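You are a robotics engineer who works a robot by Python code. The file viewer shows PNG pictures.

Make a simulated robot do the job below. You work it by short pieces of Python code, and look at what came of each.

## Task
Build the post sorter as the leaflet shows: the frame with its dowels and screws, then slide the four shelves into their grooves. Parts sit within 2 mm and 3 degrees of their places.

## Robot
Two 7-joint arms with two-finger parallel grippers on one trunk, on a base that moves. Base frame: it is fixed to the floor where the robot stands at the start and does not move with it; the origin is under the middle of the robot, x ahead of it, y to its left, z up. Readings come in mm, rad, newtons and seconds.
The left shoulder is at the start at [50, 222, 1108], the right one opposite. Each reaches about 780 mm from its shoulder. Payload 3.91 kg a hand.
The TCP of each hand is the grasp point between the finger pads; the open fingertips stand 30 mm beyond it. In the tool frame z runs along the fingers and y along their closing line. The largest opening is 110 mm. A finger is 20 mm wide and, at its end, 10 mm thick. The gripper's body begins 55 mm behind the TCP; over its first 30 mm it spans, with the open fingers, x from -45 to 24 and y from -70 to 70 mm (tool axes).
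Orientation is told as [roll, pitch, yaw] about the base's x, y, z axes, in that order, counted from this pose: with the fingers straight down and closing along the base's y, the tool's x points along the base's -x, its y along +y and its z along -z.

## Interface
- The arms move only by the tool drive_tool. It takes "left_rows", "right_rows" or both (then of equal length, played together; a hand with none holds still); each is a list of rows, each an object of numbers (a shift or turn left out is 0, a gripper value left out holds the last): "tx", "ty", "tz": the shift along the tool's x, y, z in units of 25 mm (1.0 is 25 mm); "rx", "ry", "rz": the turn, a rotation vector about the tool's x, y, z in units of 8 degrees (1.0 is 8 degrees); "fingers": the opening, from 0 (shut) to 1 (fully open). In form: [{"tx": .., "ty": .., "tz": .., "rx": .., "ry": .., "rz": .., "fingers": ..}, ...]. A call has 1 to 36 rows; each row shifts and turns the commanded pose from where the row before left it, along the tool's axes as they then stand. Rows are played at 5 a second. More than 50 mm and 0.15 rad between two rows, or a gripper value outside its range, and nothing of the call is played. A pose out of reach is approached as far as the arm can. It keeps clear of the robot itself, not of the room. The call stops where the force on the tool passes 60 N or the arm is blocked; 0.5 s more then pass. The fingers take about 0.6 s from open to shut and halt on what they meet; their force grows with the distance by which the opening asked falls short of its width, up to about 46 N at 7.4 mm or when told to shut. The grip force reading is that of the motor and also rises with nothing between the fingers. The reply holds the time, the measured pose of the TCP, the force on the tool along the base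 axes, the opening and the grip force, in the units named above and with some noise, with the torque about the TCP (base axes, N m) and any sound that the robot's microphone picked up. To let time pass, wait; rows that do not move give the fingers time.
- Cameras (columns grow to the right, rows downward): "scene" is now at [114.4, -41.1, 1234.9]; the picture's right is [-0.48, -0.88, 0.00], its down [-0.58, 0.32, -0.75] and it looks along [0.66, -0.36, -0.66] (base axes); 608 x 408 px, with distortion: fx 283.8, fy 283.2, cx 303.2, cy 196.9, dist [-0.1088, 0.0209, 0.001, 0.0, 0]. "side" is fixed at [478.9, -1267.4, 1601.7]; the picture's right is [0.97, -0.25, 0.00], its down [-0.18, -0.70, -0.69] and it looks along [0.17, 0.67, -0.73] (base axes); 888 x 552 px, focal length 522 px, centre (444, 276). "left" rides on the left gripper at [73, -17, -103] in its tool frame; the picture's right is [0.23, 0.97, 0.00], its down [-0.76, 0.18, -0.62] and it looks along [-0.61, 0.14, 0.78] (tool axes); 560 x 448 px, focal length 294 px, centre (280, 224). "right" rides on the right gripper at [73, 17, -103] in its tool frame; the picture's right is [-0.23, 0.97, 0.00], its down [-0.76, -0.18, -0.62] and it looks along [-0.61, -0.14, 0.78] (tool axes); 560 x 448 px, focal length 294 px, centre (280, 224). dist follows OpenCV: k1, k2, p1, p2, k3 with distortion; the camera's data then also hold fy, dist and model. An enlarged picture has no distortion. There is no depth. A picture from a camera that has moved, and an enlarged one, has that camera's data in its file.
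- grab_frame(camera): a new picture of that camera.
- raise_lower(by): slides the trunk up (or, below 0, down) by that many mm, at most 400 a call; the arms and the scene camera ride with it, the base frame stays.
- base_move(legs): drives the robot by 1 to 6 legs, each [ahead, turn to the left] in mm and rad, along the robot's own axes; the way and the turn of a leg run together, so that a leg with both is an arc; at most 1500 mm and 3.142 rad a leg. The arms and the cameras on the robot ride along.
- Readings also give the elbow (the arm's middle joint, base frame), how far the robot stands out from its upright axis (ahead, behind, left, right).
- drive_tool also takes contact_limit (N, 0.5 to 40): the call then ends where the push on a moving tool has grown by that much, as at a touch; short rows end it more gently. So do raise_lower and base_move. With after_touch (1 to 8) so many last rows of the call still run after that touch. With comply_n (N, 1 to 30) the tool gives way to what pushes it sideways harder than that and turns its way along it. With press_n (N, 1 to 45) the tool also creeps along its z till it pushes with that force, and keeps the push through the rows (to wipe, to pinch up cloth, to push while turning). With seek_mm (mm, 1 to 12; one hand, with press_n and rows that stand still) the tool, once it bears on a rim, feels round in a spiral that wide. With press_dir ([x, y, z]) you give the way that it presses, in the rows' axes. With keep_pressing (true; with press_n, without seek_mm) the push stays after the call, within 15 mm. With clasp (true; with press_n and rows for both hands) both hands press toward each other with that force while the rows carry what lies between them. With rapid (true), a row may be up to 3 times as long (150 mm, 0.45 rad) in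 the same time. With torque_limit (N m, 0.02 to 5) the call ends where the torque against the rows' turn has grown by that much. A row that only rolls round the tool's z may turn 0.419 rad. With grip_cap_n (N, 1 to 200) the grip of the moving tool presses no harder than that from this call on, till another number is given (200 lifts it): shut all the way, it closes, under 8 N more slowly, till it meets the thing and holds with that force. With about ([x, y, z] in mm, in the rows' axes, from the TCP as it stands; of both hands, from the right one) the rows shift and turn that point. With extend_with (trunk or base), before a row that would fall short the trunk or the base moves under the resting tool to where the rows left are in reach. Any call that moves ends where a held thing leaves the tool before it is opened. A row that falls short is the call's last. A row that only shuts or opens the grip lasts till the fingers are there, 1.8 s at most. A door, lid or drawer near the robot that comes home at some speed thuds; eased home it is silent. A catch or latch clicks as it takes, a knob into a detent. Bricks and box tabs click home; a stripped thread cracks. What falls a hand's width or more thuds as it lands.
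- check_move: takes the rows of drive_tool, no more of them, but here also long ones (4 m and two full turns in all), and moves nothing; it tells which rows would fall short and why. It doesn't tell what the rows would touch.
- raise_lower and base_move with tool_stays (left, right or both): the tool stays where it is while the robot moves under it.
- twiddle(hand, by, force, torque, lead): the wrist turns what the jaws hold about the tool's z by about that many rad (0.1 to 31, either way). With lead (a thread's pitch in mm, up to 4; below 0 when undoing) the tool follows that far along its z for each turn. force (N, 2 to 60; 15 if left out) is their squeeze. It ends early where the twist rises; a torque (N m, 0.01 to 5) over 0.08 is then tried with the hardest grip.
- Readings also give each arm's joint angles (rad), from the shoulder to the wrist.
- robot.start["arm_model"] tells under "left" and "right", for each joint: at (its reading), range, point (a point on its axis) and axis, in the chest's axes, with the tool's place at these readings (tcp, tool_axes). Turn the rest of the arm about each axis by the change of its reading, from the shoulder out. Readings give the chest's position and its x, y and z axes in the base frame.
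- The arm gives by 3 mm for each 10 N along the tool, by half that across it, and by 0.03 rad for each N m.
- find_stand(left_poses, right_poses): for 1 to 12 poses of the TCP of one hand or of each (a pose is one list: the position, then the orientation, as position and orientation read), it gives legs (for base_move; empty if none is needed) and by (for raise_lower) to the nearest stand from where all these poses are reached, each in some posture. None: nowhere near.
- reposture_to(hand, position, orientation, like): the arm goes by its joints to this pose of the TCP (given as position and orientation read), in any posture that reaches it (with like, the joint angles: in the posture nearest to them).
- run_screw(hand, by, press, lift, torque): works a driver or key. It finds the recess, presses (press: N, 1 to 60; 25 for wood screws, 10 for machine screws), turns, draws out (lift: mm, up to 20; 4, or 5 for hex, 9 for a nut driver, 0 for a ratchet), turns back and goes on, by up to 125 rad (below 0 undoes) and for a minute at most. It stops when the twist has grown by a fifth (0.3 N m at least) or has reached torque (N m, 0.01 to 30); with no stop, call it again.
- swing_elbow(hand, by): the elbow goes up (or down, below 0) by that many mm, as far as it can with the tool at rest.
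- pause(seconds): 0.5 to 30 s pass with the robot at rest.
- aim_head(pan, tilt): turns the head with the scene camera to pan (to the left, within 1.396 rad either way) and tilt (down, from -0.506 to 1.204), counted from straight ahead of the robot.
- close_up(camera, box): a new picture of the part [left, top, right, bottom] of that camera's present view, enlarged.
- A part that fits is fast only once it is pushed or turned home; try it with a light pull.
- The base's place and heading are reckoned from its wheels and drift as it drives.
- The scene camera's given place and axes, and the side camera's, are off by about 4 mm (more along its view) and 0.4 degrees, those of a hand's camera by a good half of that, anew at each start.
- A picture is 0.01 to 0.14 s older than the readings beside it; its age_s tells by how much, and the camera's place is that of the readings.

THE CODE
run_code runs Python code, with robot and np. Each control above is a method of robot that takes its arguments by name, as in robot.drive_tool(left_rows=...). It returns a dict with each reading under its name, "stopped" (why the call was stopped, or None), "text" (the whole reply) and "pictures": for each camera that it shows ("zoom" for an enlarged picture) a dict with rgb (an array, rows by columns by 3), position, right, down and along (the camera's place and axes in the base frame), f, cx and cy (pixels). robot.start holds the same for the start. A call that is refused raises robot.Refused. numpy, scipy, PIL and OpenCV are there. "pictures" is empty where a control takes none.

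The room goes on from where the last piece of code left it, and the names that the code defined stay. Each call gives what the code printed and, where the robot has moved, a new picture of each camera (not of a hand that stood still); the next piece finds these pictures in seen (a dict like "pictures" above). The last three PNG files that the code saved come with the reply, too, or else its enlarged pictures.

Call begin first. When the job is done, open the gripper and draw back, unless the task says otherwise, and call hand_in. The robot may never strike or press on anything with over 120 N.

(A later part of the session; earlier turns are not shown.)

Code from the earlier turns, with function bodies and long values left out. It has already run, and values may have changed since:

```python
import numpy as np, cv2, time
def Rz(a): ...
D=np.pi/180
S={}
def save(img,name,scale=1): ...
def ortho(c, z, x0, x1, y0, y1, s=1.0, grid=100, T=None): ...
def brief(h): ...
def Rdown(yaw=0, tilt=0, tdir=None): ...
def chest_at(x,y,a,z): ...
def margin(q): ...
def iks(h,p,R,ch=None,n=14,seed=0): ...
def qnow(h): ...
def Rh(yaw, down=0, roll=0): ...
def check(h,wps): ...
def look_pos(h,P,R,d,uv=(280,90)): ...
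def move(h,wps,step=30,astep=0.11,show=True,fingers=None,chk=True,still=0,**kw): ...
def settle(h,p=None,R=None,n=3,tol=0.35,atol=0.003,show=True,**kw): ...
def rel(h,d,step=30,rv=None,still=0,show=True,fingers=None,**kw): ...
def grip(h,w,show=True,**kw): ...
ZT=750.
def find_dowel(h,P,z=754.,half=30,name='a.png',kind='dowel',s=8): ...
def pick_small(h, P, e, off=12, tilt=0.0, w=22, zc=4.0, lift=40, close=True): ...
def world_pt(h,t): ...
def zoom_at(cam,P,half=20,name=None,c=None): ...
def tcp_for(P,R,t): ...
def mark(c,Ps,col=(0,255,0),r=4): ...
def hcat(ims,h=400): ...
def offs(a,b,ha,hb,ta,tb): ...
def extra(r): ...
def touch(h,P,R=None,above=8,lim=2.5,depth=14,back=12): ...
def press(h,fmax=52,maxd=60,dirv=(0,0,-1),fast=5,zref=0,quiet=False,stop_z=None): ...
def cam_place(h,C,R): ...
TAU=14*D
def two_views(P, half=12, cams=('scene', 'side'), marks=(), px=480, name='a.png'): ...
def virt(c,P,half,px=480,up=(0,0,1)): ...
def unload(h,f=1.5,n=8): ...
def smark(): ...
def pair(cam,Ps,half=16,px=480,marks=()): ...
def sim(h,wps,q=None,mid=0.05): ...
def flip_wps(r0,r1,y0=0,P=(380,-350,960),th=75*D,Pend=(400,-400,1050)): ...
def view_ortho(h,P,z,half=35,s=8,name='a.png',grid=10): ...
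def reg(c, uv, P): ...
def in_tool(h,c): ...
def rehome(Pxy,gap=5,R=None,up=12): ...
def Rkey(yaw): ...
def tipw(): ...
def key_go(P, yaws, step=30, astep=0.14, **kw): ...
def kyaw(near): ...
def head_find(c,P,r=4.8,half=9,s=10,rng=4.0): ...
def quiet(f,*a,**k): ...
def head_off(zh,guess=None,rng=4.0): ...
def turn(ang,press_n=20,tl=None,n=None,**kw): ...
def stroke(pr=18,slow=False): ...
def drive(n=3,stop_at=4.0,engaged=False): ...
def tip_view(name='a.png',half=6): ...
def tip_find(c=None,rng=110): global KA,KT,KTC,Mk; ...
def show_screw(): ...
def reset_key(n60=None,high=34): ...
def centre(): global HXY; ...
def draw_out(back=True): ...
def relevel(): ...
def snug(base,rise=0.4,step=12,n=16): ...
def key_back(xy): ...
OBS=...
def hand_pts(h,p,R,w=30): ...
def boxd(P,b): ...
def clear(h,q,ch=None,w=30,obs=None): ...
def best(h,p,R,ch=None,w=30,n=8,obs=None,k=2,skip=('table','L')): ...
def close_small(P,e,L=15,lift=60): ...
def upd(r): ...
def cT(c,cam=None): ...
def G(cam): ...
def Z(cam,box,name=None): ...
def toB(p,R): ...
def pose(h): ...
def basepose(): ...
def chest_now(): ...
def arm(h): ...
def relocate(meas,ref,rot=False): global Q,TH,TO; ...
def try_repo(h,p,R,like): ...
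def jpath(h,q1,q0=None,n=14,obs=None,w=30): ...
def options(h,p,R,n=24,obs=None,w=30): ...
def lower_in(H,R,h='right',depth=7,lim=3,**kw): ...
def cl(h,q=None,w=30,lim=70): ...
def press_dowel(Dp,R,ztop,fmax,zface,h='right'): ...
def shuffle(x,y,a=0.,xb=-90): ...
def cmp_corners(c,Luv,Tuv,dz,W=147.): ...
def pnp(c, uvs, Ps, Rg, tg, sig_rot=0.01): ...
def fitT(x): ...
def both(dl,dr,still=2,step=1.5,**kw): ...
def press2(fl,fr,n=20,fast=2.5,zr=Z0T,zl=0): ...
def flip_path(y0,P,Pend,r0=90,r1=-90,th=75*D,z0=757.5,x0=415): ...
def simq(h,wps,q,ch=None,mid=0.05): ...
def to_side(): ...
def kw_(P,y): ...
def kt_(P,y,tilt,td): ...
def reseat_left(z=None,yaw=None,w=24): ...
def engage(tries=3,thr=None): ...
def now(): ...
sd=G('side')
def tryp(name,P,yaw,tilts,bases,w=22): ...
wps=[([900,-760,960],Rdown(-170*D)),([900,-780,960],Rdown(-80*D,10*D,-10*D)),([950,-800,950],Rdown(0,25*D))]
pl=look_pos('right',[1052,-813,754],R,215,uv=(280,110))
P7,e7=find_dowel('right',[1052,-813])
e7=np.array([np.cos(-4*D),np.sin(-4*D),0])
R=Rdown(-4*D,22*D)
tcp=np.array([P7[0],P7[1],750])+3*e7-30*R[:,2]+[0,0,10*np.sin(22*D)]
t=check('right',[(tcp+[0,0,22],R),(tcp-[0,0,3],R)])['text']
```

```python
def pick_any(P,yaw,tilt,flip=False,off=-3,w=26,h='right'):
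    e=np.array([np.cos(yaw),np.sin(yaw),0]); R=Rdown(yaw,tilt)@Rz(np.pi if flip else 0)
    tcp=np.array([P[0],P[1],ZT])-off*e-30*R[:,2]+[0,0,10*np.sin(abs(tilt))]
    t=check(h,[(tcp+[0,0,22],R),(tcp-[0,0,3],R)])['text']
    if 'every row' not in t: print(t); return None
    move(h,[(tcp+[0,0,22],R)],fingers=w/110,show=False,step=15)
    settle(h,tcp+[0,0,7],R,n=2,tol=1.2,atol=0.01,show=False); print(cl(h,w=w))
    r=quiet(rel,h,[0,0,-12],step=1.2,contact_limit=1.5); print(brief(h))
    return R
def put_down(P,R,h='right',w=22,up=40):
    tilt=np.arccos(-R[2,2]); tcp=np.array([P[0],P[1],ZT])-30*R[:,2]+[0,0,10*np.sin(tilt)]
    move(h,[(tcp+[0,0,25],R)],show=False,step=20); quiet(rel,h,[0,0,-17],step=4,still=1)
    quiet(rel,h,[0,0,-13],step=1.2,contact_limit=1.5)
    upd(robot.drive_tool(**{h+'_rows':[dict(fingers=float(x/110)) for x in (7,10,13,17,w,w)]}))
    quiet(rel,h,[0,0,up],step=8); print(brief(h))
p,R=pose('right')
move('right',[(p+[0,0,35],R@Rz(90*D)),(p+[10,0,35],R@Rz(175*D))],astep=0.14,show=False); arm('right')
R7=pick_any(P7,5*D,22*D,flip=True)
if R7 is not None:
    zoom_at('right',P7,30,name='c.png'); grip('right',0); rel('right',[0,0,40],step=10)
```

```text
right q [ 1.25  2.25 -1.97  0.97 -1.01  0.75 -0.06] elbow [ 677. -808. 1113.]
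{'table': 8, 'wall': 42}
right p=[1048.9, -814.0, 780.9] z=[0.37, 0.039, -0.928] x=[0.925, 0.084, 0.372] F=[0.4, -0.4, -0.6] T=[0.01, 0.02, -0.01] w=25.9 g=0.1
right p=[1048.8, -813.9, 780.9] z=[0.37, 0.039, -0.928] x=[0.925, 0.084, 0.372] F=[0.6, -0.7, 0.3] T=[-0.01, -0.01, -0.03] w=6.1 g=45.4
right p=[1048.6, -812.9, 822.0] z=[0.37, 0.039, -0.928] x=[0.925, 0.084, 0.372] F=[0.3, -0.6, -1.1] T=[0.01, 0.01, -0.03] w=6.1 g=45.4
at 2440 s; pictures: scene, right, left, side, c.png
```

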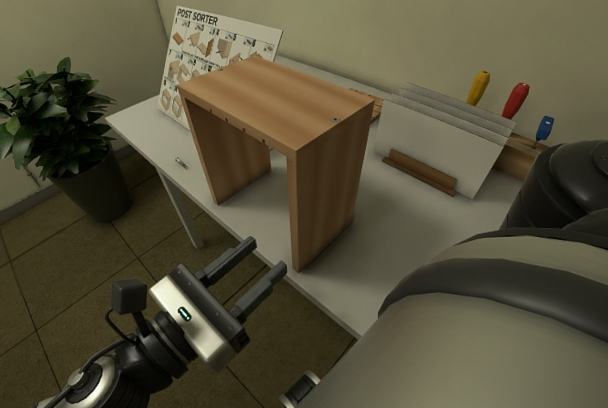

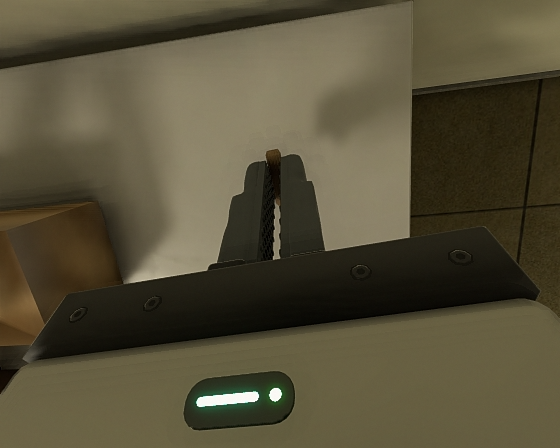

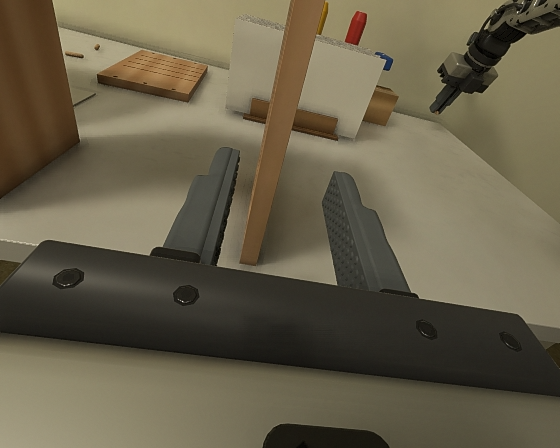

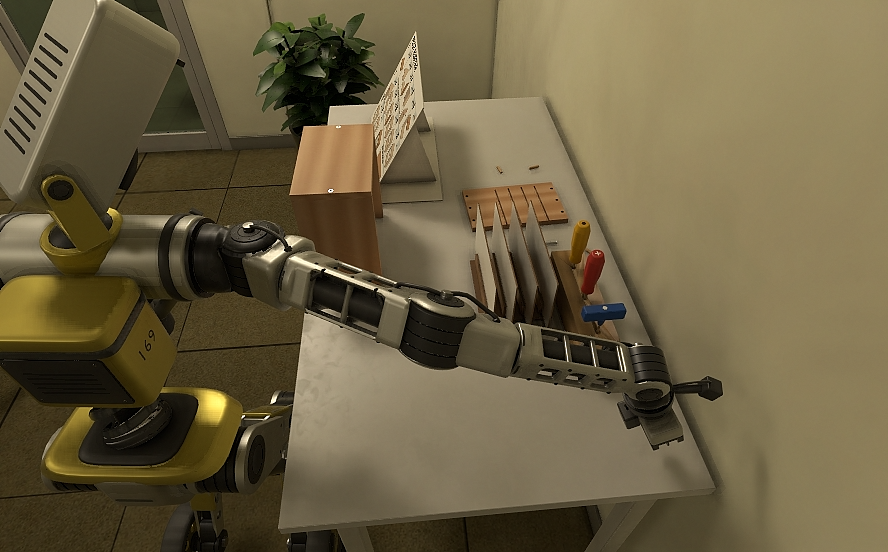

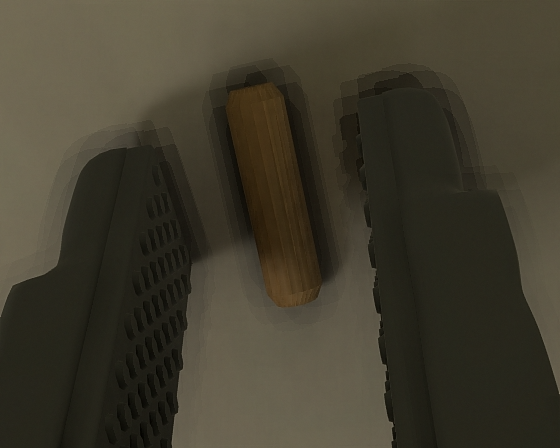

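```python
move('right',[([930,-800,880],R7)],show=False)
r=upd(robot.raise_lower(by=135)); print(chest_now()[0]); arm('right'); arm('left')
cs=G('scene'); save(ortho(cs,1003.3,420,680,-430,-110,3,20),'a.png')
for ro in (-90,90):
    wps=[([390,-290,996],Rh(0,0,ro*D/2)),([400,-274,996],Rh(0,0,ro*D)),([495,-274,996],Rh(0,0,ro*D)),([545,-274,1010],Rh(0,0,ro*D))]
    print(ro,check('left',wps)['text'][:200]); q=sim('left',wps)
```

```text
[ 225.22 -644.45 1199.2 ]
right q [ 0.96  2.56 -1.87  1.53 -1.    0.64  0.12] elbow [ 609. -835. 1332.]
left q [ 0.76  0.51 -1.53  2.11 -0.43 -0.11 -1.93] elbow [ -97. -372. 1005.]
-90 every row is in reach
[ 390 -290  996] [ 0.93  0.46 -1.52  1.8   0.09  0.15 -1.49] 0.0 elbow [ -82. -339. 1035.]
[ 400 -274  996] [ 1.03  0.42 -1.61  1.72  0.45  0.2  -1.  ] 0.0 elbow [ -69. -322. 1054.]
[ 495 -274  996] [ 1.03  0.11 -1.58  1.45  0.45  0.16 -0.98] 0.0 elbow [  24. -316. 1044.]
[ 545 -274 1010] [ 1.07 -0.05 -1.59  1.28  0.45  0.16 -0.95] 0.0 elbow [  73. -317. 1056.]
90 every row is in reach
[ 390 -290  996] [ 0.71  0.43 -1.25  1.8  -1.02  0.26 -2.1 ] 0.0 elbow [ -76. -375.  991.]
[ 400 -274  996] [ 0.39  0.18 -0.8   1.72 -1.54  0.67 -2.66] 0.0 elbow [ -16. -442.  931.]
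[ 495 -274  996] [ 0.55 -0.04 -0.97  1.45 -1.54  0.51 -2.69] 0.0 elbow [  54. -410.  952.]
[ 545 -274 1010] [ 0.66 -0.16 -1.05  1.28 -1.48  0.43 -2.7 ] 0.0 elbow [  94. -392.  976.]
at 2443 s; pictures: scene, right, left, side, a.png
```

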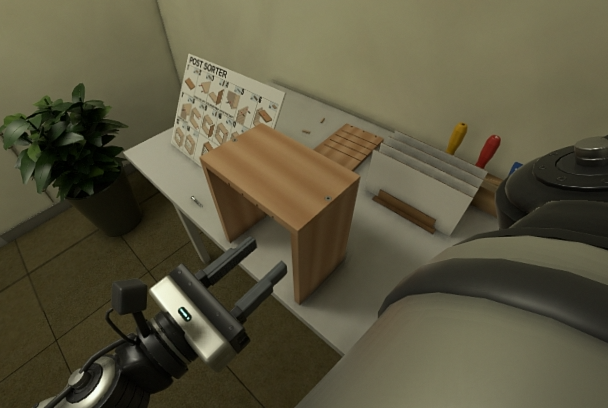

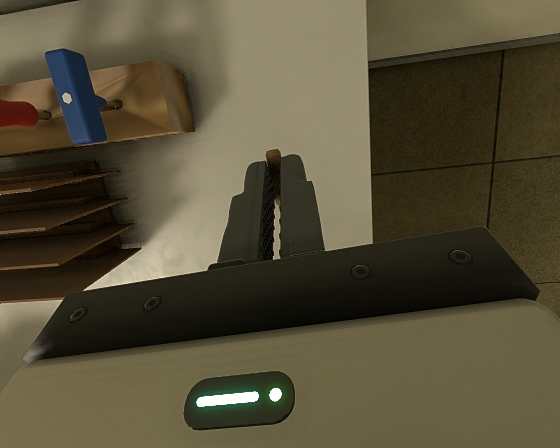

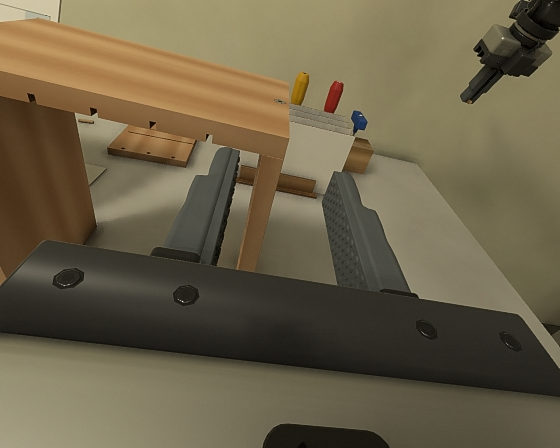

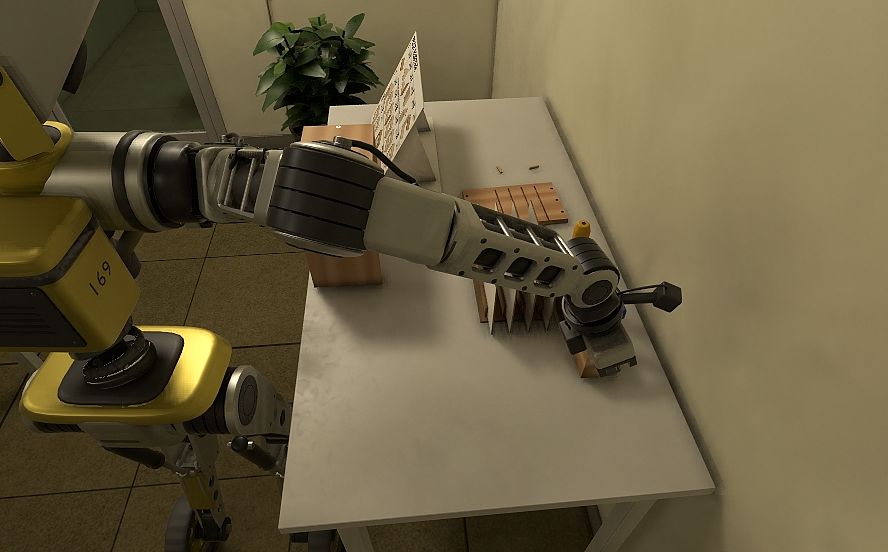

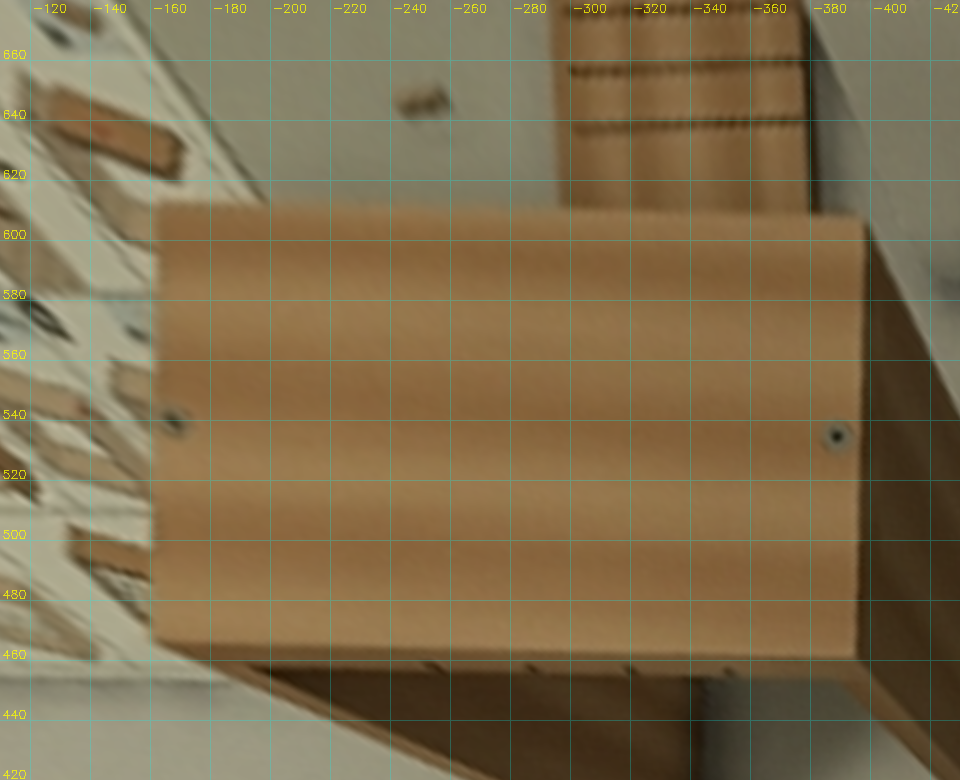

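```python
RLg=Rh(-1.3*D,0,-90*D)
move('left',[([390,-290,996],Rh(0,0,-45*D)),([410,-273,996],RLg)],fingers=45/110,show=False)
settle('left',[420,-273,996],RLg,n=2,tol=1,atol=0.006)
rel('left',[80,-1.8,0],step=8,contact_limit=3)
grip('left',22,show=False); grip('left',0)
rel('left',[8,0,18],step=3,still=2); arm('left')
```

```text
settled 1 err [ 0.16 -1.36 -0.1 ] 0.003
left p=[500.4, -273.6, 998.4] z=[1.0, -0.022, 0.0] x=[0.022, 1.0, 0.003] F=[0.6, -0.6, 0.2] T=[0.02, 0.0, 0.02] w=45.0 g=0.0
left p=[500.4, -273.6, 998.4] z=[1.0, -0.022, 0.0] x=[0.022, 1.0, 0.003] F=[-0.1, 0.1, -0.2] T=[-0.01, 0.01, -0.01] w=15.0 g=46.1
left p=[507.0, -274.3, 1014.5] z=[1.0, -0.022, 0.002] x=[0.022, 1.0, 0.001] F=[0.4, -0.2, -10.3] T=[-0.02, 0.45, -0.01] w=15.0 g=45.5
left q [ 1.07  0.08 -1.58  1.44  0.36  0.15 -0.86] elbow [  32. -311. 1053.]
at 2457 s; pictures: scene, left, side
```

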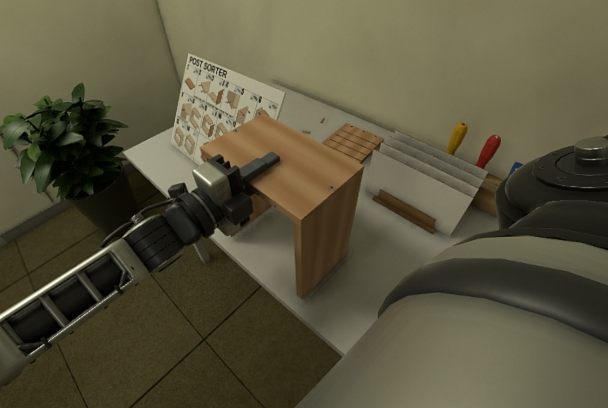

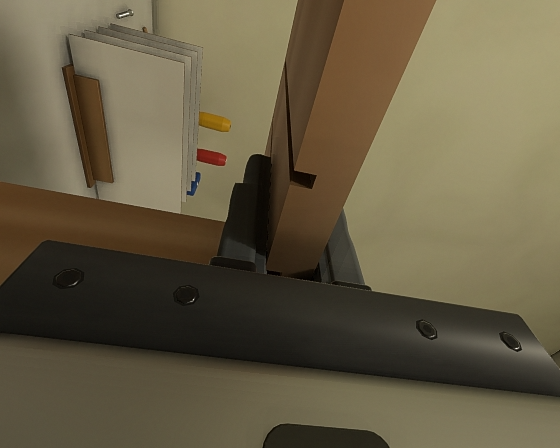

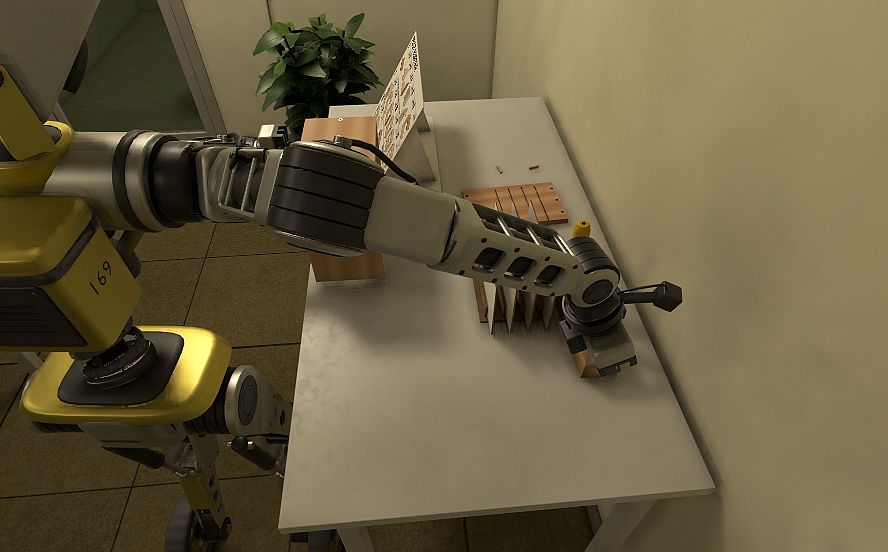

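```python
rel('left',[25,-3,0],step=6,show=False)
r=upd(robot.base_move(legs=[[-225,0]])); print(r['stopped'],np.round(basepose(),3),brief('left'))
if not r['stopped']:
    rel('left',[12,0,0],step=6,show=False)
    r=upd(robot.base_move(legs=[[-220,0]])); print(r['stopped'],np.round(basepose(),3),brief('left'))
cs=G('scene'); save(ortho(cs,750,400,1150,-950,-200,1.2,50),'a.png')
```

```text
None [ 202.44 -869.54    1.47] left p=[507.8, -502.4, 1013.4] z=[1.0, -0.017, 0.002] x=[0.017, 1.0, 0.002] F=[0.3, -0.0, -11.3] T=[-0.05, 0.42, 0.03] w=15.0 g=45.7
None [  174.9  -1086.07     1.47] left p=[498.1, -718.2, 1011.6] z=[1.0, -0.017, 0.002] x=[0.017, 1.0, 0.002] F=[0.0, 0.0, -11.6] T=[-0.05, 0.49, -0.02] w=15.0 g=46.0
at 2463 s; pictures: scene, right, left, side, a.png
```

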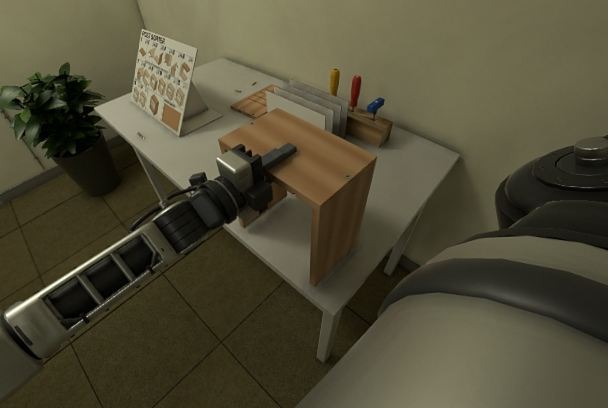

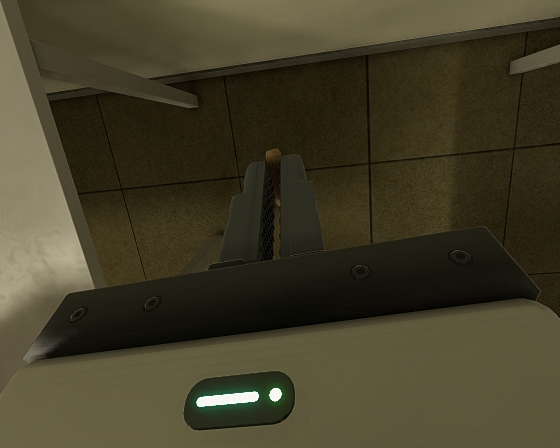

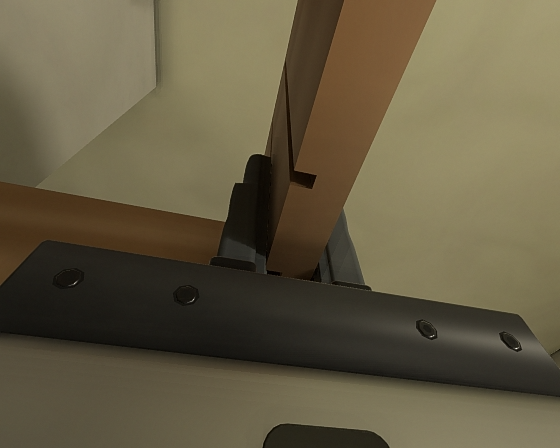

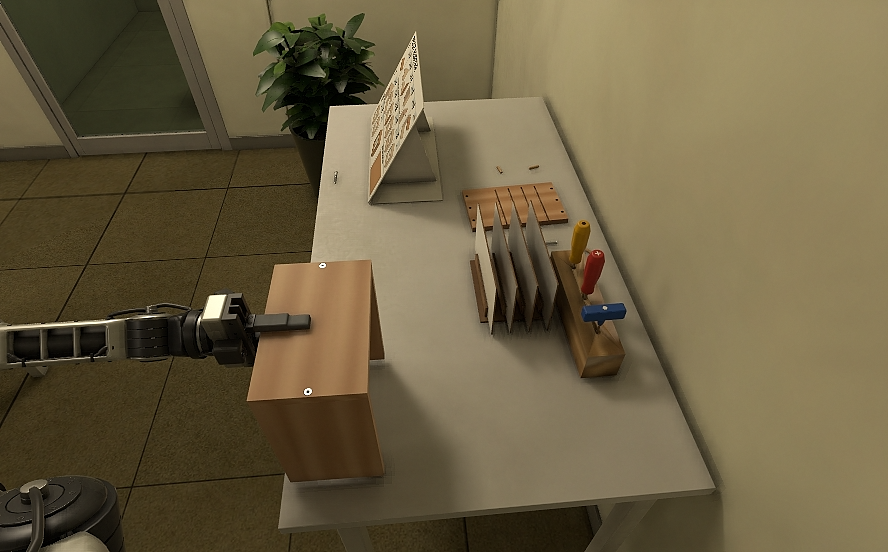

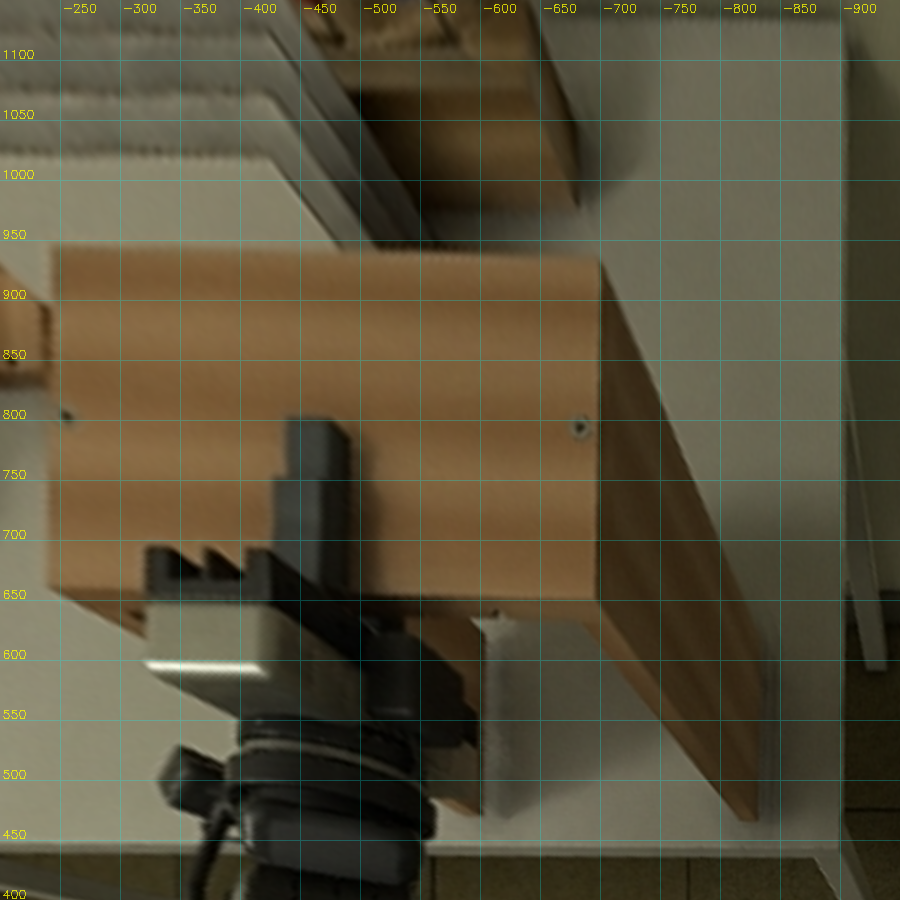

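```python
move('left',[([512,-730,1006],Rh(0,0,-90*D))],step=4,astep=0.02,show=False)
rel('left',[0,0,-16],step=1.2,contact_limit=8,still=2)
grip('left',45); rel('left',[-100,0,0],step=12,show=False)
move('left',[([300,-690,1000],Rh(30*D,0,-45*D)),([220,-660,1000],Rh(60*D,15*D,0))]); arm('left')
OBS['U']=([470,-850,750],[622,-610,1004])
wps=[([900,-1150,1050],Rh(20*D,55*D)),([780,-950,1150],Rh(45*D,40*D)),([700,-800,1180],Rh(60*D,35*D))]
print(check('right',wps)['text']); q=sim('right',wps); print(brief('right'))
```

```text
STOP stopped in row 13 (left hand): the force on the tool changed by as much as was asked; the commanded pose now lies on the row's line, as far along as the tool got
left p=[512.1, -729.8, 996.9] z=[1.0, -0.001, -0.002] x=[0.001, 1.0, -0.001] F=[-0.9, -0.8, -5.6] T=[0.05, 0.39, -0.04] w=15.0 g=45.5
left p=[512.1, -730.4, 996.0] z=[1.0, -0.001, -0.002] x=[0.001, 1.0, -0.001] F=[0.0, -0.7, 0.5] T=[-0.02, 0.01, 0.0] w=44.8 g=0.2
left p=[221.2, -659.3, 1000.5] z=[0.485, 0.835, -0.259] x=[0.125, 0.226, 0.966] F=[0.0, 0.5, 0.1] T=[0.01, -0.02, 0.01] w=44.8 g=0.0
left q [ 0.77  0.55 -1.39  2.21 -0.34 -1.19 -1.87] elbow [-156. -815. 1013.]
right hand would fall short: row 3, 4, 5 (row 3: joint 1, 2 at its end (1 is at the shoulder); short by 119.0 mm and 0.227 rad; another posture of the arm reaches the last pose; with extend_with the robot looks for a place from which the rows are in reach)
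[  900 -1150  1050] [ 0.59  2.52 -1.79  1.71 -0.16  0.24 -0.62] 0.0 elbow [  577. -1210.  1390.]
[ 780 -950 1150] [-1.15  2.57 -1.78  2.36  2.05  1.72 -1.9 ] 233.4 elbow [ 603. -863. 1301.]
[ 700 -800 1180] [-1.15  2.57 -1.68  2.51  2.1   1.77 -1.93] 493.3 elbow [ 604. -862. 1299.]
right p=[883.6, -1240.1, 1015.0] z=[0.37, 0.035, -0.928] x=[0.924, 0.087, 0.372] F=[0.4, 0.5, 1.1] T=[-0.01, -0.05, 0.0] w=6.1 g=46.5
at 2475 s; pictures: scene, left, side
```

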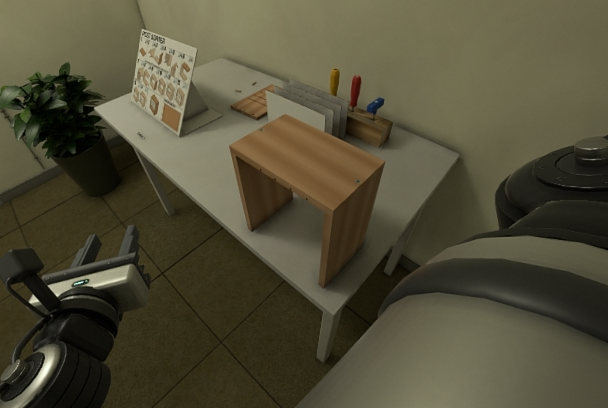

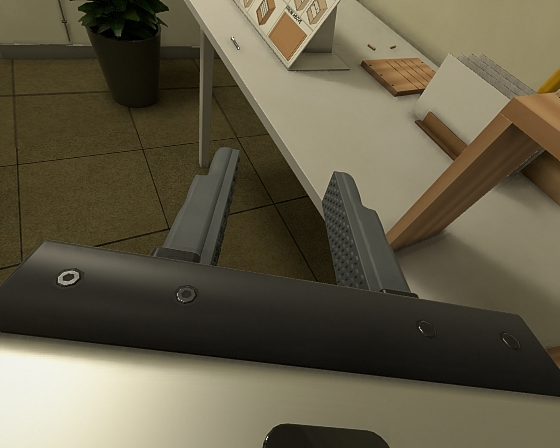

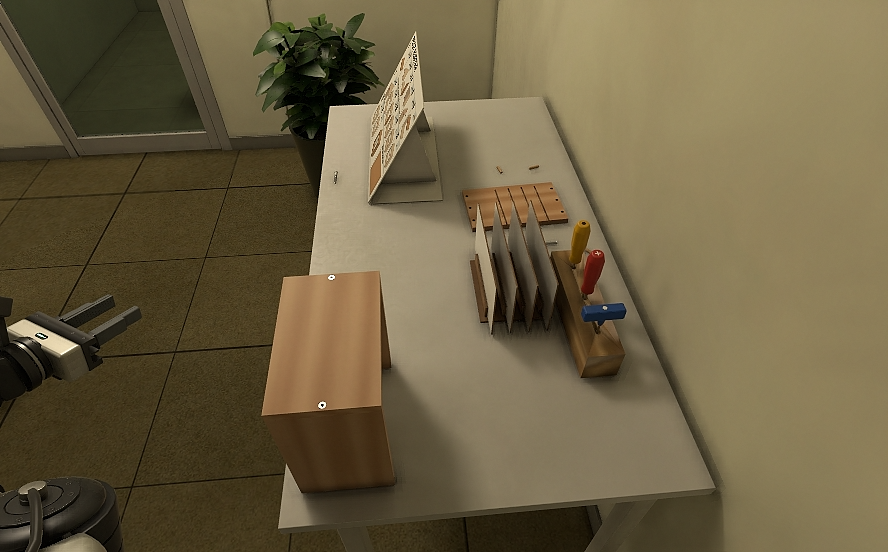

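```python
r=upd(robot.raise_lower(by=S['trunk travel left (down, up)'][1]-3)); print(chest_now()[0],brief('right')); arm('right')
pH=np.array([850,-1000,1100.]); RH_=Rh(25*D,60*D)
qs=options('right',pH,RH_,n=30)
```

```text
[  177.28 -1085.72  1237.  ] right p=[881.6, -1239.3, 1053.5] z=[0.37, 0.035, -0.928] x=[0.924, 0.087, 0.372] F=[0.8, -0.8, -0.4] T=[-0.0, 0.02, -0.02] w=6.1 g=46.2
right q [ 0.96  2.56 -1.86  1.53 -1.    0.64  0.12] elbow [  562. -1275.  1369.]
[2.01, 0.44, 1.57, 1.95, -1.33, -1.17, 1.63] 0.56 [ 573. -841. 1348.] ({}, 657, 0)
[2.1, 0.44, 1.59, 1.95, 1.77, 1.09, -1.53] 0.56 [ 572. -851. 1369.] ({}, 643, 0)
[-0.82, 0.79, 1.51, 1.95, -2.19, 1.73, 0.42] 0.28 [  612. -1224.  1102.] ({'U': 59}, 320, -4)
[-0.88, 0.79, 1.52, 1.95, 0.99, -1.69, -2.69] 0.27 [  612. -1232.  1112.] ({}, 399, 0)
[1.65, 2.36, -1.49, 1.95, -1.88, 1.29, 0.64] 0.21 [  606. -1278.  1224.] ({}, 54, -29)
[1.41, 2.38, -1.45, 1.95, 1.36, -1.12, -2.45] 0.19 [  602. -1279.  1271.] ({}, 132, 0)
[0.15, 2.57, -1.37, 1.95, 2.83, -0.17, 3.0] 0.0 [  578. -1110.  1474.] ({}, 109, 0)
at 2477 s; pictures: scene, right, left, side
```

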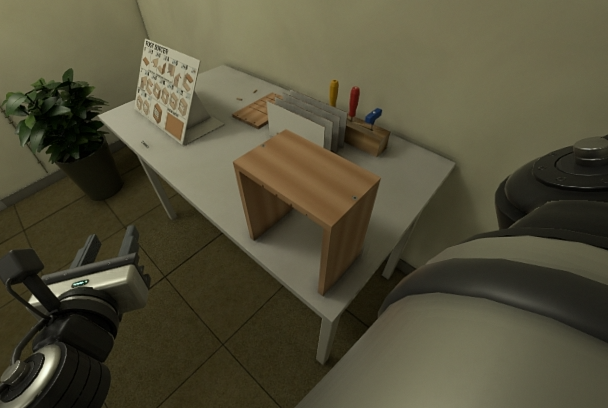

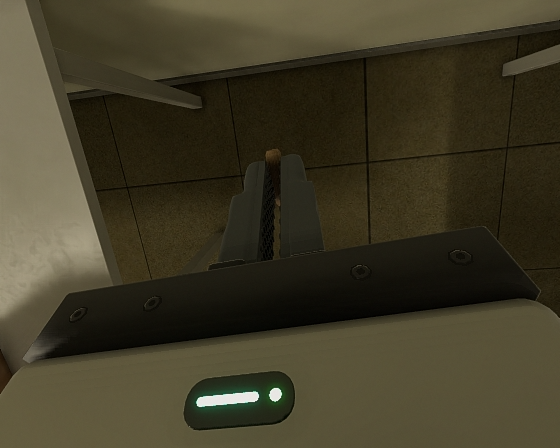

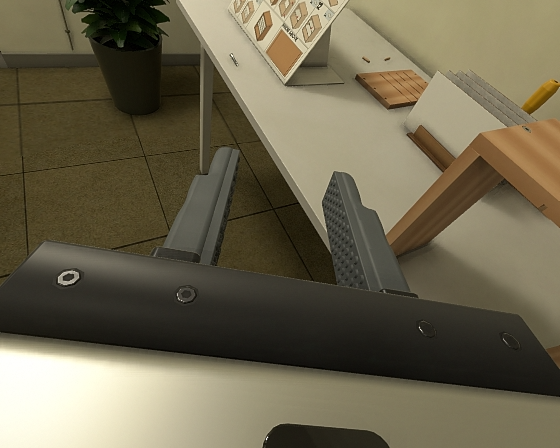

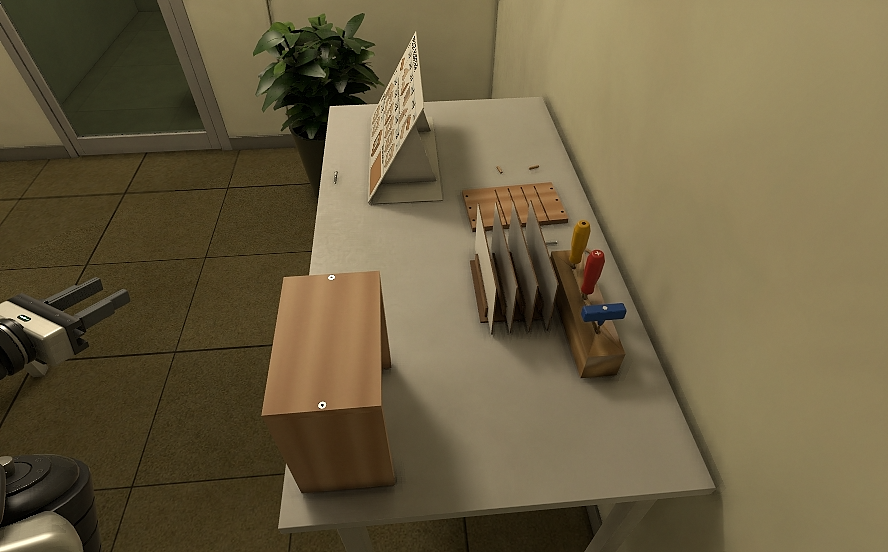

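```python
import inspect
print(now())
print(basepose(), chest_now())
for h in ('left','right'): 
    print(h, pose(h)[0].round(1), np.round(qnow(h),2))
print(OBS)
```

```text
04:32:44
(np.float64(174.7986232741534), np.float64(-1086.5948312233354), np.float64(1.4679691239245147)) (array([  177.28, -1085.72,  1237.  ]), array([[ 0.1 , -0.99,  0.  ],
       [ 0.99,  0.1 ,  0.  ],
       [ 0.  ,  0.  ,  1.  ]]))
left [ 221.2 -658.5 1037.8] [ 0.78  0.55 -1.4   2.22 -0.34 -1.19 -1.87]
right [  881.6 -1239.3  1053.5] [ 0.96  2.56 -1.86  1.53 -1.    0.64  0.12]
{'table': ([449, -886, 700], [1140, 410, 750]), 'rack': ([812, -562, 750], [962, -305, 898]), 'wall': ([1150, -2000, 0], [1300, 2000, 2500]), 'block': ([980, -680, 750], [1049, -400, 818]), 'key': ([975, -631, 817], [1053, -603, 886]), 'drv': ([990, -552, 817], [1030, -428, 955]), 'lf0': ([582, -113, 750.0], [775.0, 312, 785.5]), 'lf1': ([601, -113, 784.5], [766.4, 312, 820.0]), 'lf2': ([620, -113, 819.0], [757.8, 312, 854.5]), 'lf3': ([639, -113, 853.5], [749.2, 312, 889.0]), 'lf4': ([658, -113, 888.0], [740.6, 312, 923.5]), 'lf5': ([677, -113, 922.5], [732.0, 312, 958.0]), 'lf6': ([696, -113, 957.0], [723.4, 312, 992.5]), 'lf7': ([715, -113, 991.5], [739, 312, 1027.0]), 'U': ([470, -850, 750], [622, -610, 1004])}
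at 2477 s; pictures: none, as the robot has not moved
```

```python
c=G('side'); save(c,'a.png'); c=G('scene'); save(c,'b.png')
print(cl('right',lim=300)); print(pose('right')[1].round(2))
```

```text
{'wall': 208, 'U': 255}
[[ 0.92  0.09  0.37]
 [ 0.09 -1.    0.03]
 [ 0.37  0.   -0.93]]
at 2477 s; pictures: a.png, b.png
```

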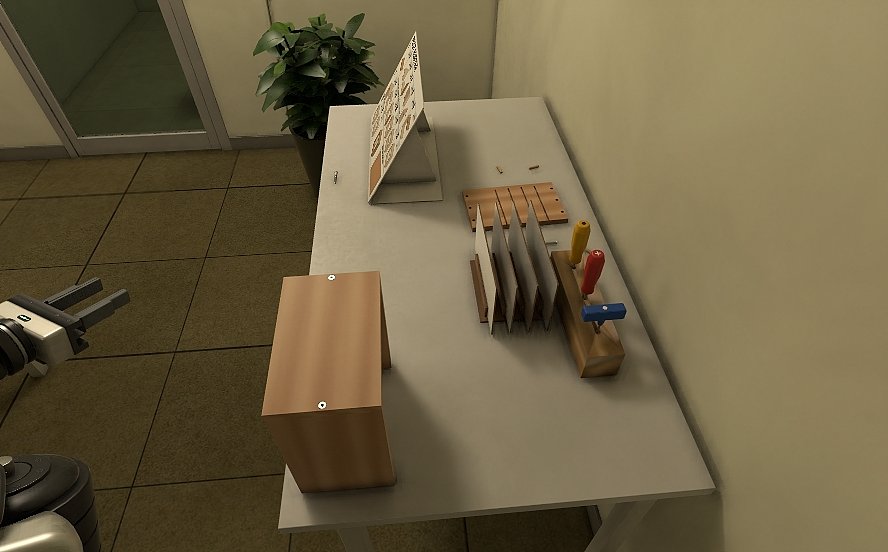

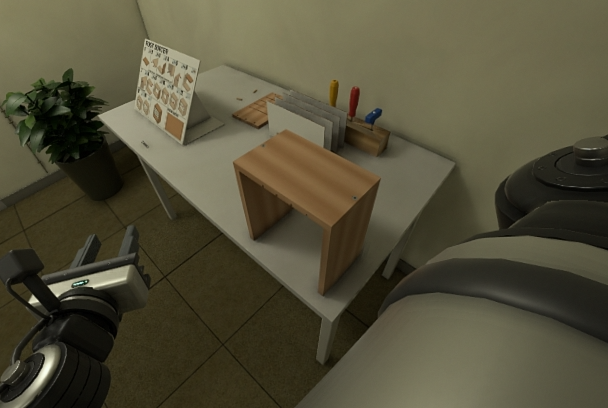

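```python
import time
def pick_pose(P,yaw,tilt=TAU,off=10.5):
    e=np.array([np.cos(yaw),np.sin(yaw),0]); R=Rdown(yaw,tilt); return np.array([P[0],P[1],750.])-off*e-30*R[:,2]+[0,0,10*np.sin(tilt)],R
def ins_pose(H,yaw,up=0):
    R=Rh(yaw,TAU); return np.array(H,float)+[0,0,25.5+up]-27*R[:,2],R
t0=time.time()
for b in ((-50,-480,0,1200),(0,-400,0,1200),(-50,-300,0,1200)):
    ch=chest_at(b[0],b[1],b[2]*D,b[3]); print('base',b)
    for yaw in (180,90,-90,0):
        p,R=pick_pose((600,-470),yaw*D); print(' pick',yaw,[(np.round(q,2).tolist(),round(margin(q),2)) for q in iks('right',p,R,ch,n=6)][:3])
    for H in ((501,-619,1003),(595,-841,1003)):
        for yaw in (0,-30,30):
            p,R=ins_pose(H,yaw*D); print(' ins',H,yaw,[(np.round(q,2).tolist(),round(margin(q),2)) for q in iks('right',p,R,ch,n=6)][:3])
print(time.time()-t0)
```

```text
base (-50, -480, 0, 1200)
 pick 180 []
 pick 90 []
 pick -90 []
 pick 0 []
 ins (501, -619, 1003) 0 [([0.88, 0.73, -1.23, 2.11, -0.21, -1.3, -1.77], 0.41), ([0.24, 0.16, -0.42, 2.11, 2.8, 1.06, 0.51], 0.06), ([0.1, -0.4, -0.07, 2.11, -0.26, -0.87, 2.95], 0.0)]
 ins (501, -619, 1003) -30 [([0.45, 0.02, -0.69, 1.83, -0.9, -1.53, -2.18], 0.42), ([0.38, -0.07, -0.6, 1.83, 2.17, 1.44, 0.89], 0.33), ([1.84, 0.15, -2.29, 1.83, -2.5, 1.75, 2.39], 0.26)]
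 ins (501, -619, 1003) 30 [([1.15, 1.06, -1.5, 2.04, -0.11, -0.47, -1.68], 0.47), ([0.22, 0.28, -0.1, 2.04, -2.46, 0.92, -0.26], 0.4), ([0.24, -0.14, 0.17, 2.04, 0.63, -1.18, 2.49], 0.26)]
 ins (595, -841, 1003) 0 [([1.15, 1.14, -1.41, 1.66, -0.07, -0.51, -1.58], 0.86), ([0.59, -0.13, 0.61, 1.66, 0.37, -1.0, 2.38], 0.27), ([0.41, 0.33, 0.15, 1.66, -2.68, 0.79, -0.15], 0.18)]
 ins (595, -841, 1003) -30 [([0.89, 0.8, -1.0, 1.63, -0.17, -1.24, -1.73], 0.77), ([0.5, -0.07, 0.17, 1.63, 2.56, 0.84, 0.36], 0.3)]
 ins (595, -841, 1003) 30 [([1.14, 1.14, -1.34, 1.28, -0.25, 0.38, -1.53], 1.22), ([0.56, 0.75, -0.14, 1.28, -1.49, 0.8, -0.93], 1.15), ([1.29, 1.14, -1.57, 1.28, -0.0, 0.37, -1.71], 1.0)]
base (0, -400, 0, 1200)
 pick 180 []
 pick 90 []
 pick -90 []
 pick 0 [([1.06, 0.08, -1.39, 0.74, 0.95, -1.1, 0.74], 0.48), ([1.19, 0.08, -1.76, 0.74, -1.87, 0.97, -2.33], 0.48)]
 ins (501, -619, 1003) 0 [([0.65, 1.06, -1.06, 2.33, -0.23, -1.17, -1.73], 0.18), ([-0.0, -0.31, 0.14, 2.33, 0.07, -0.99, 2.77], 0.09)]
 ins (501, -619, 1003) -30 [([0.27, 0.23, -0.58, 2.15, -0.8, -1.52, -2.26], 0.36), ([0.14, -0.01, -0.41, 2.15, 2.23, 1.31, 0.7], 0.36), ([1.67, 0.57, -2.14, 2.15, -2.86, 1.93, 2.2], 0.0)]
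 ins (501, -619, 1003) 30 [([-0.0, 0.56, 0.09, 2.16, -2.14, 0.82, -0.3], 0.35), ([1.0, 1.39, -1.4, 2.16, -0.36, -0.28, -1.46], 0.35), ([0.76, 1.37, -1.14, 2.16, -0.21, -0.26, -1.63], 0.35)]
 ins (595, -841, 1003) 0 [([1.06, 1.38, -1.37, 1.7, -0.24, -0.32, -1.38], 0.82), ([0.73, 1.35, -0.99, 1.7, -0.08, -0.31, -1.62], 0.82), ([0.22, 0.63, 0.22, 1.7, -2.37, 0.7, -0.15], 0.49)]
 ins (595, -841, 1003) -30 [([0.7, 1.07, -0.85, 1.79, -0.11, -1.11, -1.69], 0.73), ([0.62, -0.32, 0.73, 1.79, -0.2, -0.75, 2.69], 0.08), ([0.36, 0.17, 0.23, 1.79, 2.86, 0.9, 0.31], 0.0)]
 ins (595, -841, 1003) 30 [([1.02, 1.3, -1.26, 1.23, -0.12, 0.59, -1.66], 1.2), ([0.74, 1.25, -0.86, 1.23, -0.39, 0.61, -1.5], 1.2), ([0.42, 0.84, 0.1, 1.23, -1.35, 0.97, -1.08], 1.04)]
base (-50, -300, 0, 1200)
 pick 180 []
 pick 90 []
 pick -90 []
 pick 0 [([1.13, -0.03, -1.09, 0.14, 0.98, -0.95, 0.19], 0.1), ([1.17, -0.02, -1.67, 0.14, -1.6, 0.92, -2.94], 0.06)]
 ins (501, -619, 1003) 0 [([0.6, 1.26, -0.91, 2.09, -0.12, -0.75, -1.67], 0.42), ([0.28, -0.2, 0.49, 2.09, 0.37, -1.1, 2.54], 0.21), ([0.19, 0.0, 0.35, 2.09, -2.76, 1.01, -0.36], 0.1)]
 ins (501, -619, 1003) -30 [([0.46, 0.69, -0.61, 2.04, -0.38, -1.44, -1.97], 0.47), ([0.22, -0.02, -0.02, 2.04, 2.52, 1.06, 0.47], 0.34)]
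 ins (501, -619, 1003) 30 [([0.11, 0.81, 0.09, 1.8, -1.65, 0.71, -0.63], 0.71), ([0.65, 1.38, -0.93, 1.8, -0.34, 0.13, -1.47], 0.71), ([0.79, 1.4, -1.1, 1.8, -0.08, 0.13, -1.71], 0.71)]
 ins (595, -841, 1003) 0 [([1.12, 1.23, -1.35, 1.15, -0.02, 0.09, -1.62], 1.11), ([0.56, 0.99, -0.3, 1.15, -1.61, 0.38, -0.55], 1.11), ([0.87, 1.19, -0.96, 1.15, 2.16, -0.14, 2.33], 0.67)]
 ins (595, -841, 1003) -30 [([0.92, 1.09, -1.03, 1.37, -0.02, -0.74, -1.69], 1.15), ([1.0, -0.15, 1.15, 1.37, -0.03, -0.66, 2.2], 0.25)]
 ins (595, -841, 1003) 30 []
8.002121210098267
at 2477 s; pictures: none, as the robot has not moved
```

```python
t0=time.time()
obsU={k:OBS[k] for k in ('U','rack','lf0','lf1','lf2','lf3','lf4','lf5','lf6','lf7')}
for b in ((60,-300,0,1050),(60,-200,0,1050),(60,-300,20,1050),(60,-400,30,1050),(60,-300,0,1130)):
    ch=chest_at(b[0],b[1],b[2]*D,b[3]); print('base',b)
    for yaw in (180,135,90,45,0):
        p,R=pick_pose((510,-440),yaw*D); print(' pick',yaw,best('right',p,R,ch,w=22,n=6,obs=obsU,k=2))
print(time.time()-t0)
```

```text
base (60, -300, 0, 1050)
 pick 180 [([1.54, 0.49, -1.8, 1.37, -1.36, 1.48, 0.86], 0.53, {'U': -12}), ([1.5, 0.49, -1.75, 1.37, 1.74, -1.51, -2.28], 0.5, {'U': -13})]
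 pick 135 [([1.45, 0.65, -1.67, 1.51, -1.41, 1.38, 1.6], 0.63, {'U': -30}), ([1.42, 0.66, -1.62, 1.51, 1.71, -1.4, -1.53], 0.6, {'U': -30})]
 pick 90 [([1.2, 0.79, -1.35, 1.74, -1.68, 1.37, 2.47], 0.53, {'U': -18}), ([1.3, 0.8, -1.49, 1.74, 1.52, -1.3, -0.66], 0.71, {'U': -19})]
 pick 45 [([0.48, 0.3, -0.37, 1.93, -2.54, 1.99, 2.95], 0.02, {'U': 53}), ([1.26, 0.84, -1.48, 1.93, 1.26, -1.28, 0.32], 0.58, {'U': 12})]
 pick 0 [([1.39, 0.73, -1.65, 1.97, 1.13, -1.37, 1.3], 0.54, {'U': 27}), ([1.46, 0.72, -1.74, 1.97, -1.98, 1.32, -1.82], 0.54, {'U': 26})]
base (60, -200, 0, 1050)
 pick 180 [([1.54, 0.72, -1.81, 1.41, -1.4, 1.51, 0.67], 0.5, {'U': 20}), ([1.5, 0.72, -1.74, 1.41, 1.71, -1.54, -2.47], 0.47, {'U': 20})]
 pick 135 [([-1.12, 2.57, 0.5, 1.49, -0.71, 0.96, 1.1], 0.0, {'U': 37}), ([1.45, 0.87, -1.67, 1.49, -1.39, 1.42, 1.38], 0.59, {'U': 2})]
 pick 90 [([1.3, 1.03, -1.49, 1.7, -1.53, 1.29, 2.21], 0.72, {'U': 8}), ([1.26, 1.03, -1.43, 1.7, 1.59, -1.32, -0.93], 0.69, {'U': 8})]
 pick 45 [([1.12, 1.09, -1.3, 1.91, 1.33, -1.27, 0.02], 0.6, {'U': 39}), ([0.43, 0.6, -0.26, 1.91, -2.28, 1.87, 2.85], 0.14, {'U': 59})]
 pick 0 [([1.29, 1.03, -1.53, 2.01, 1.14, -1.32, 1.03], 0.5, {'U': 65}), ([1.41, 1.03, -1.67, 2.01, -1.97, 1.27, -2.09], 0.5, {'U': 64})]
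base (60, -300, 20, 1050)
 pick 180 [([-1.0, 2.4, 0.42, 1.76, -0.94, 0.97, 0.82], 0.16, {'U': 46}), ([1.47, 1.07, -1.72, 1.76, -1.45, 1.47, 1.02], 0.53, {'U': -41})]
 pick 135 [([1.98, -0.33, 2.38, 1.86, 1.27, 1.1, -0.11], 0.07, {'U': 50}), ([1.92, -0.39, 2.3, 1.86, -1.8, -1.17, 3.0], 0.0, {'U': 50})]
 pick 90 [([2.03, -0.33, 2.4, 2.05, 1.54, 1.02, 0.37], 0.08, {'U': 28}), ([0.35, 1.19, -0.45, 2.05, -1.78, 1.47, 2.53], 0.46, {'U': -23})]
 pick 45 [([0.64, 1.35, -0.89, 2.23, 1.19, -1.27, 0.4], 0.28, {'U': 3}), ([1.48, 1.39, -1.8, 2.23, -1.9, 1.11, -2.67], 0.29, {'U': -1})]
 pick 0 [([-0.85, 2.28, 0.33, 2.28, 1.19, -0.81, 1.73], 0.23, {'U': 43}), ([1.29, 1.26, -1.6, 2.28, -2.08, 1.37, -1.7], 0.23, {'U': 8})]
base (60, -400, 30, 1050)
 pick 180 [([-0.99, 2.4, 0.44, 1.82, -0.94, 0.92, 1.04], 0.16, {'U': 35}), ([1.44, 1.07, -1.68, 1.82, -1.46, 1.44, 1.25], 0.57, {'U': -54})]
 pick 135 [([2.05, -0.36, 2.46, 1.96, 1.33, 1.03, 0.02], 0.04, {'U': 50}), ([1.19, 1.23, -1.41, 1.96, -1.54, 1.33, 2.0], 0.56, {'U': -69})]
 pick 90 [([0.19, 0.92, -0.2, 2.15, -2.0, 1.71, 2.73], 0.27, {'U': -39}), ([0.77, 1.31, -0.99, 2.15, 1.36, -1.27, -0.27], 0.36, {'U': -54})]
 pick 45 [([0.89, 1.29, -1.17, 2.3, 1.1, -1.31, 0.74], 0.22, {'U': -34}), ([1.33, 1.31, -1.66, 2.3, -2.01, 1.2, -2.34], 0.22, {'U': -38})]
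 pick 0 [([-0.94, 2.37, 0.46, 2.29, 1.21, -0.9, 2.02], 0.19, {'U': 33}), ([1.39, 1.13, -1.71, 2.29, -2.08, 1.43, -1.39], 0.22, {'U': -50})]
base (60, -300, 0, 1130)
 pick 180 [([1.32, 0.44, -1.73, 1.25, -1.52, 1.42, 0.8], 0.59, {'U': -1}), ([1.3, 0.44, -1.69, 1.25, 1.59, -1.44, -2.34], 0.57, {'U': -2})]
 pick 135 [([1.2, 0.6, -1.54, 1.39, 1.55, -1.34, -1.6], 0.67, {'U': -23}), ([1.23, 0.6, -1.6, 1.39, -1.56, 1.31, 1.54], 0.7, {'U': -24})]
 pick 90 [([0.45, -0.4, 0.36, 1.62, 2.85, 1.98, 1.29], 0.0, {'U': 28}), ([0.87, 0.7, -1.13, 1.62, -1.92, 1.37, 2.36], 0.64, {'U': -7})]
 pick 45 [([0.33, 0.28, -0.37, 1.81, -2.65, 1.77, 2.84], 0.16, {'U': 58}), ([0.95, 0.78, -1.33, 1.81, 1.04, -1.24, 0.23], 0.7, {'U': 20})]
 pick 0 [([1.09, 0.69, -1.54, 1.86, 0.9, -1.33, 1.24], 0.66, {'U': 36}), ([1.29, 0.68, -1.79, 1.86, -2.15, 1.2, -1.8], 0.66, {'U': 29})]
6.912388324737549
at 2477 s; pictures: none, as the robot has not moved
```

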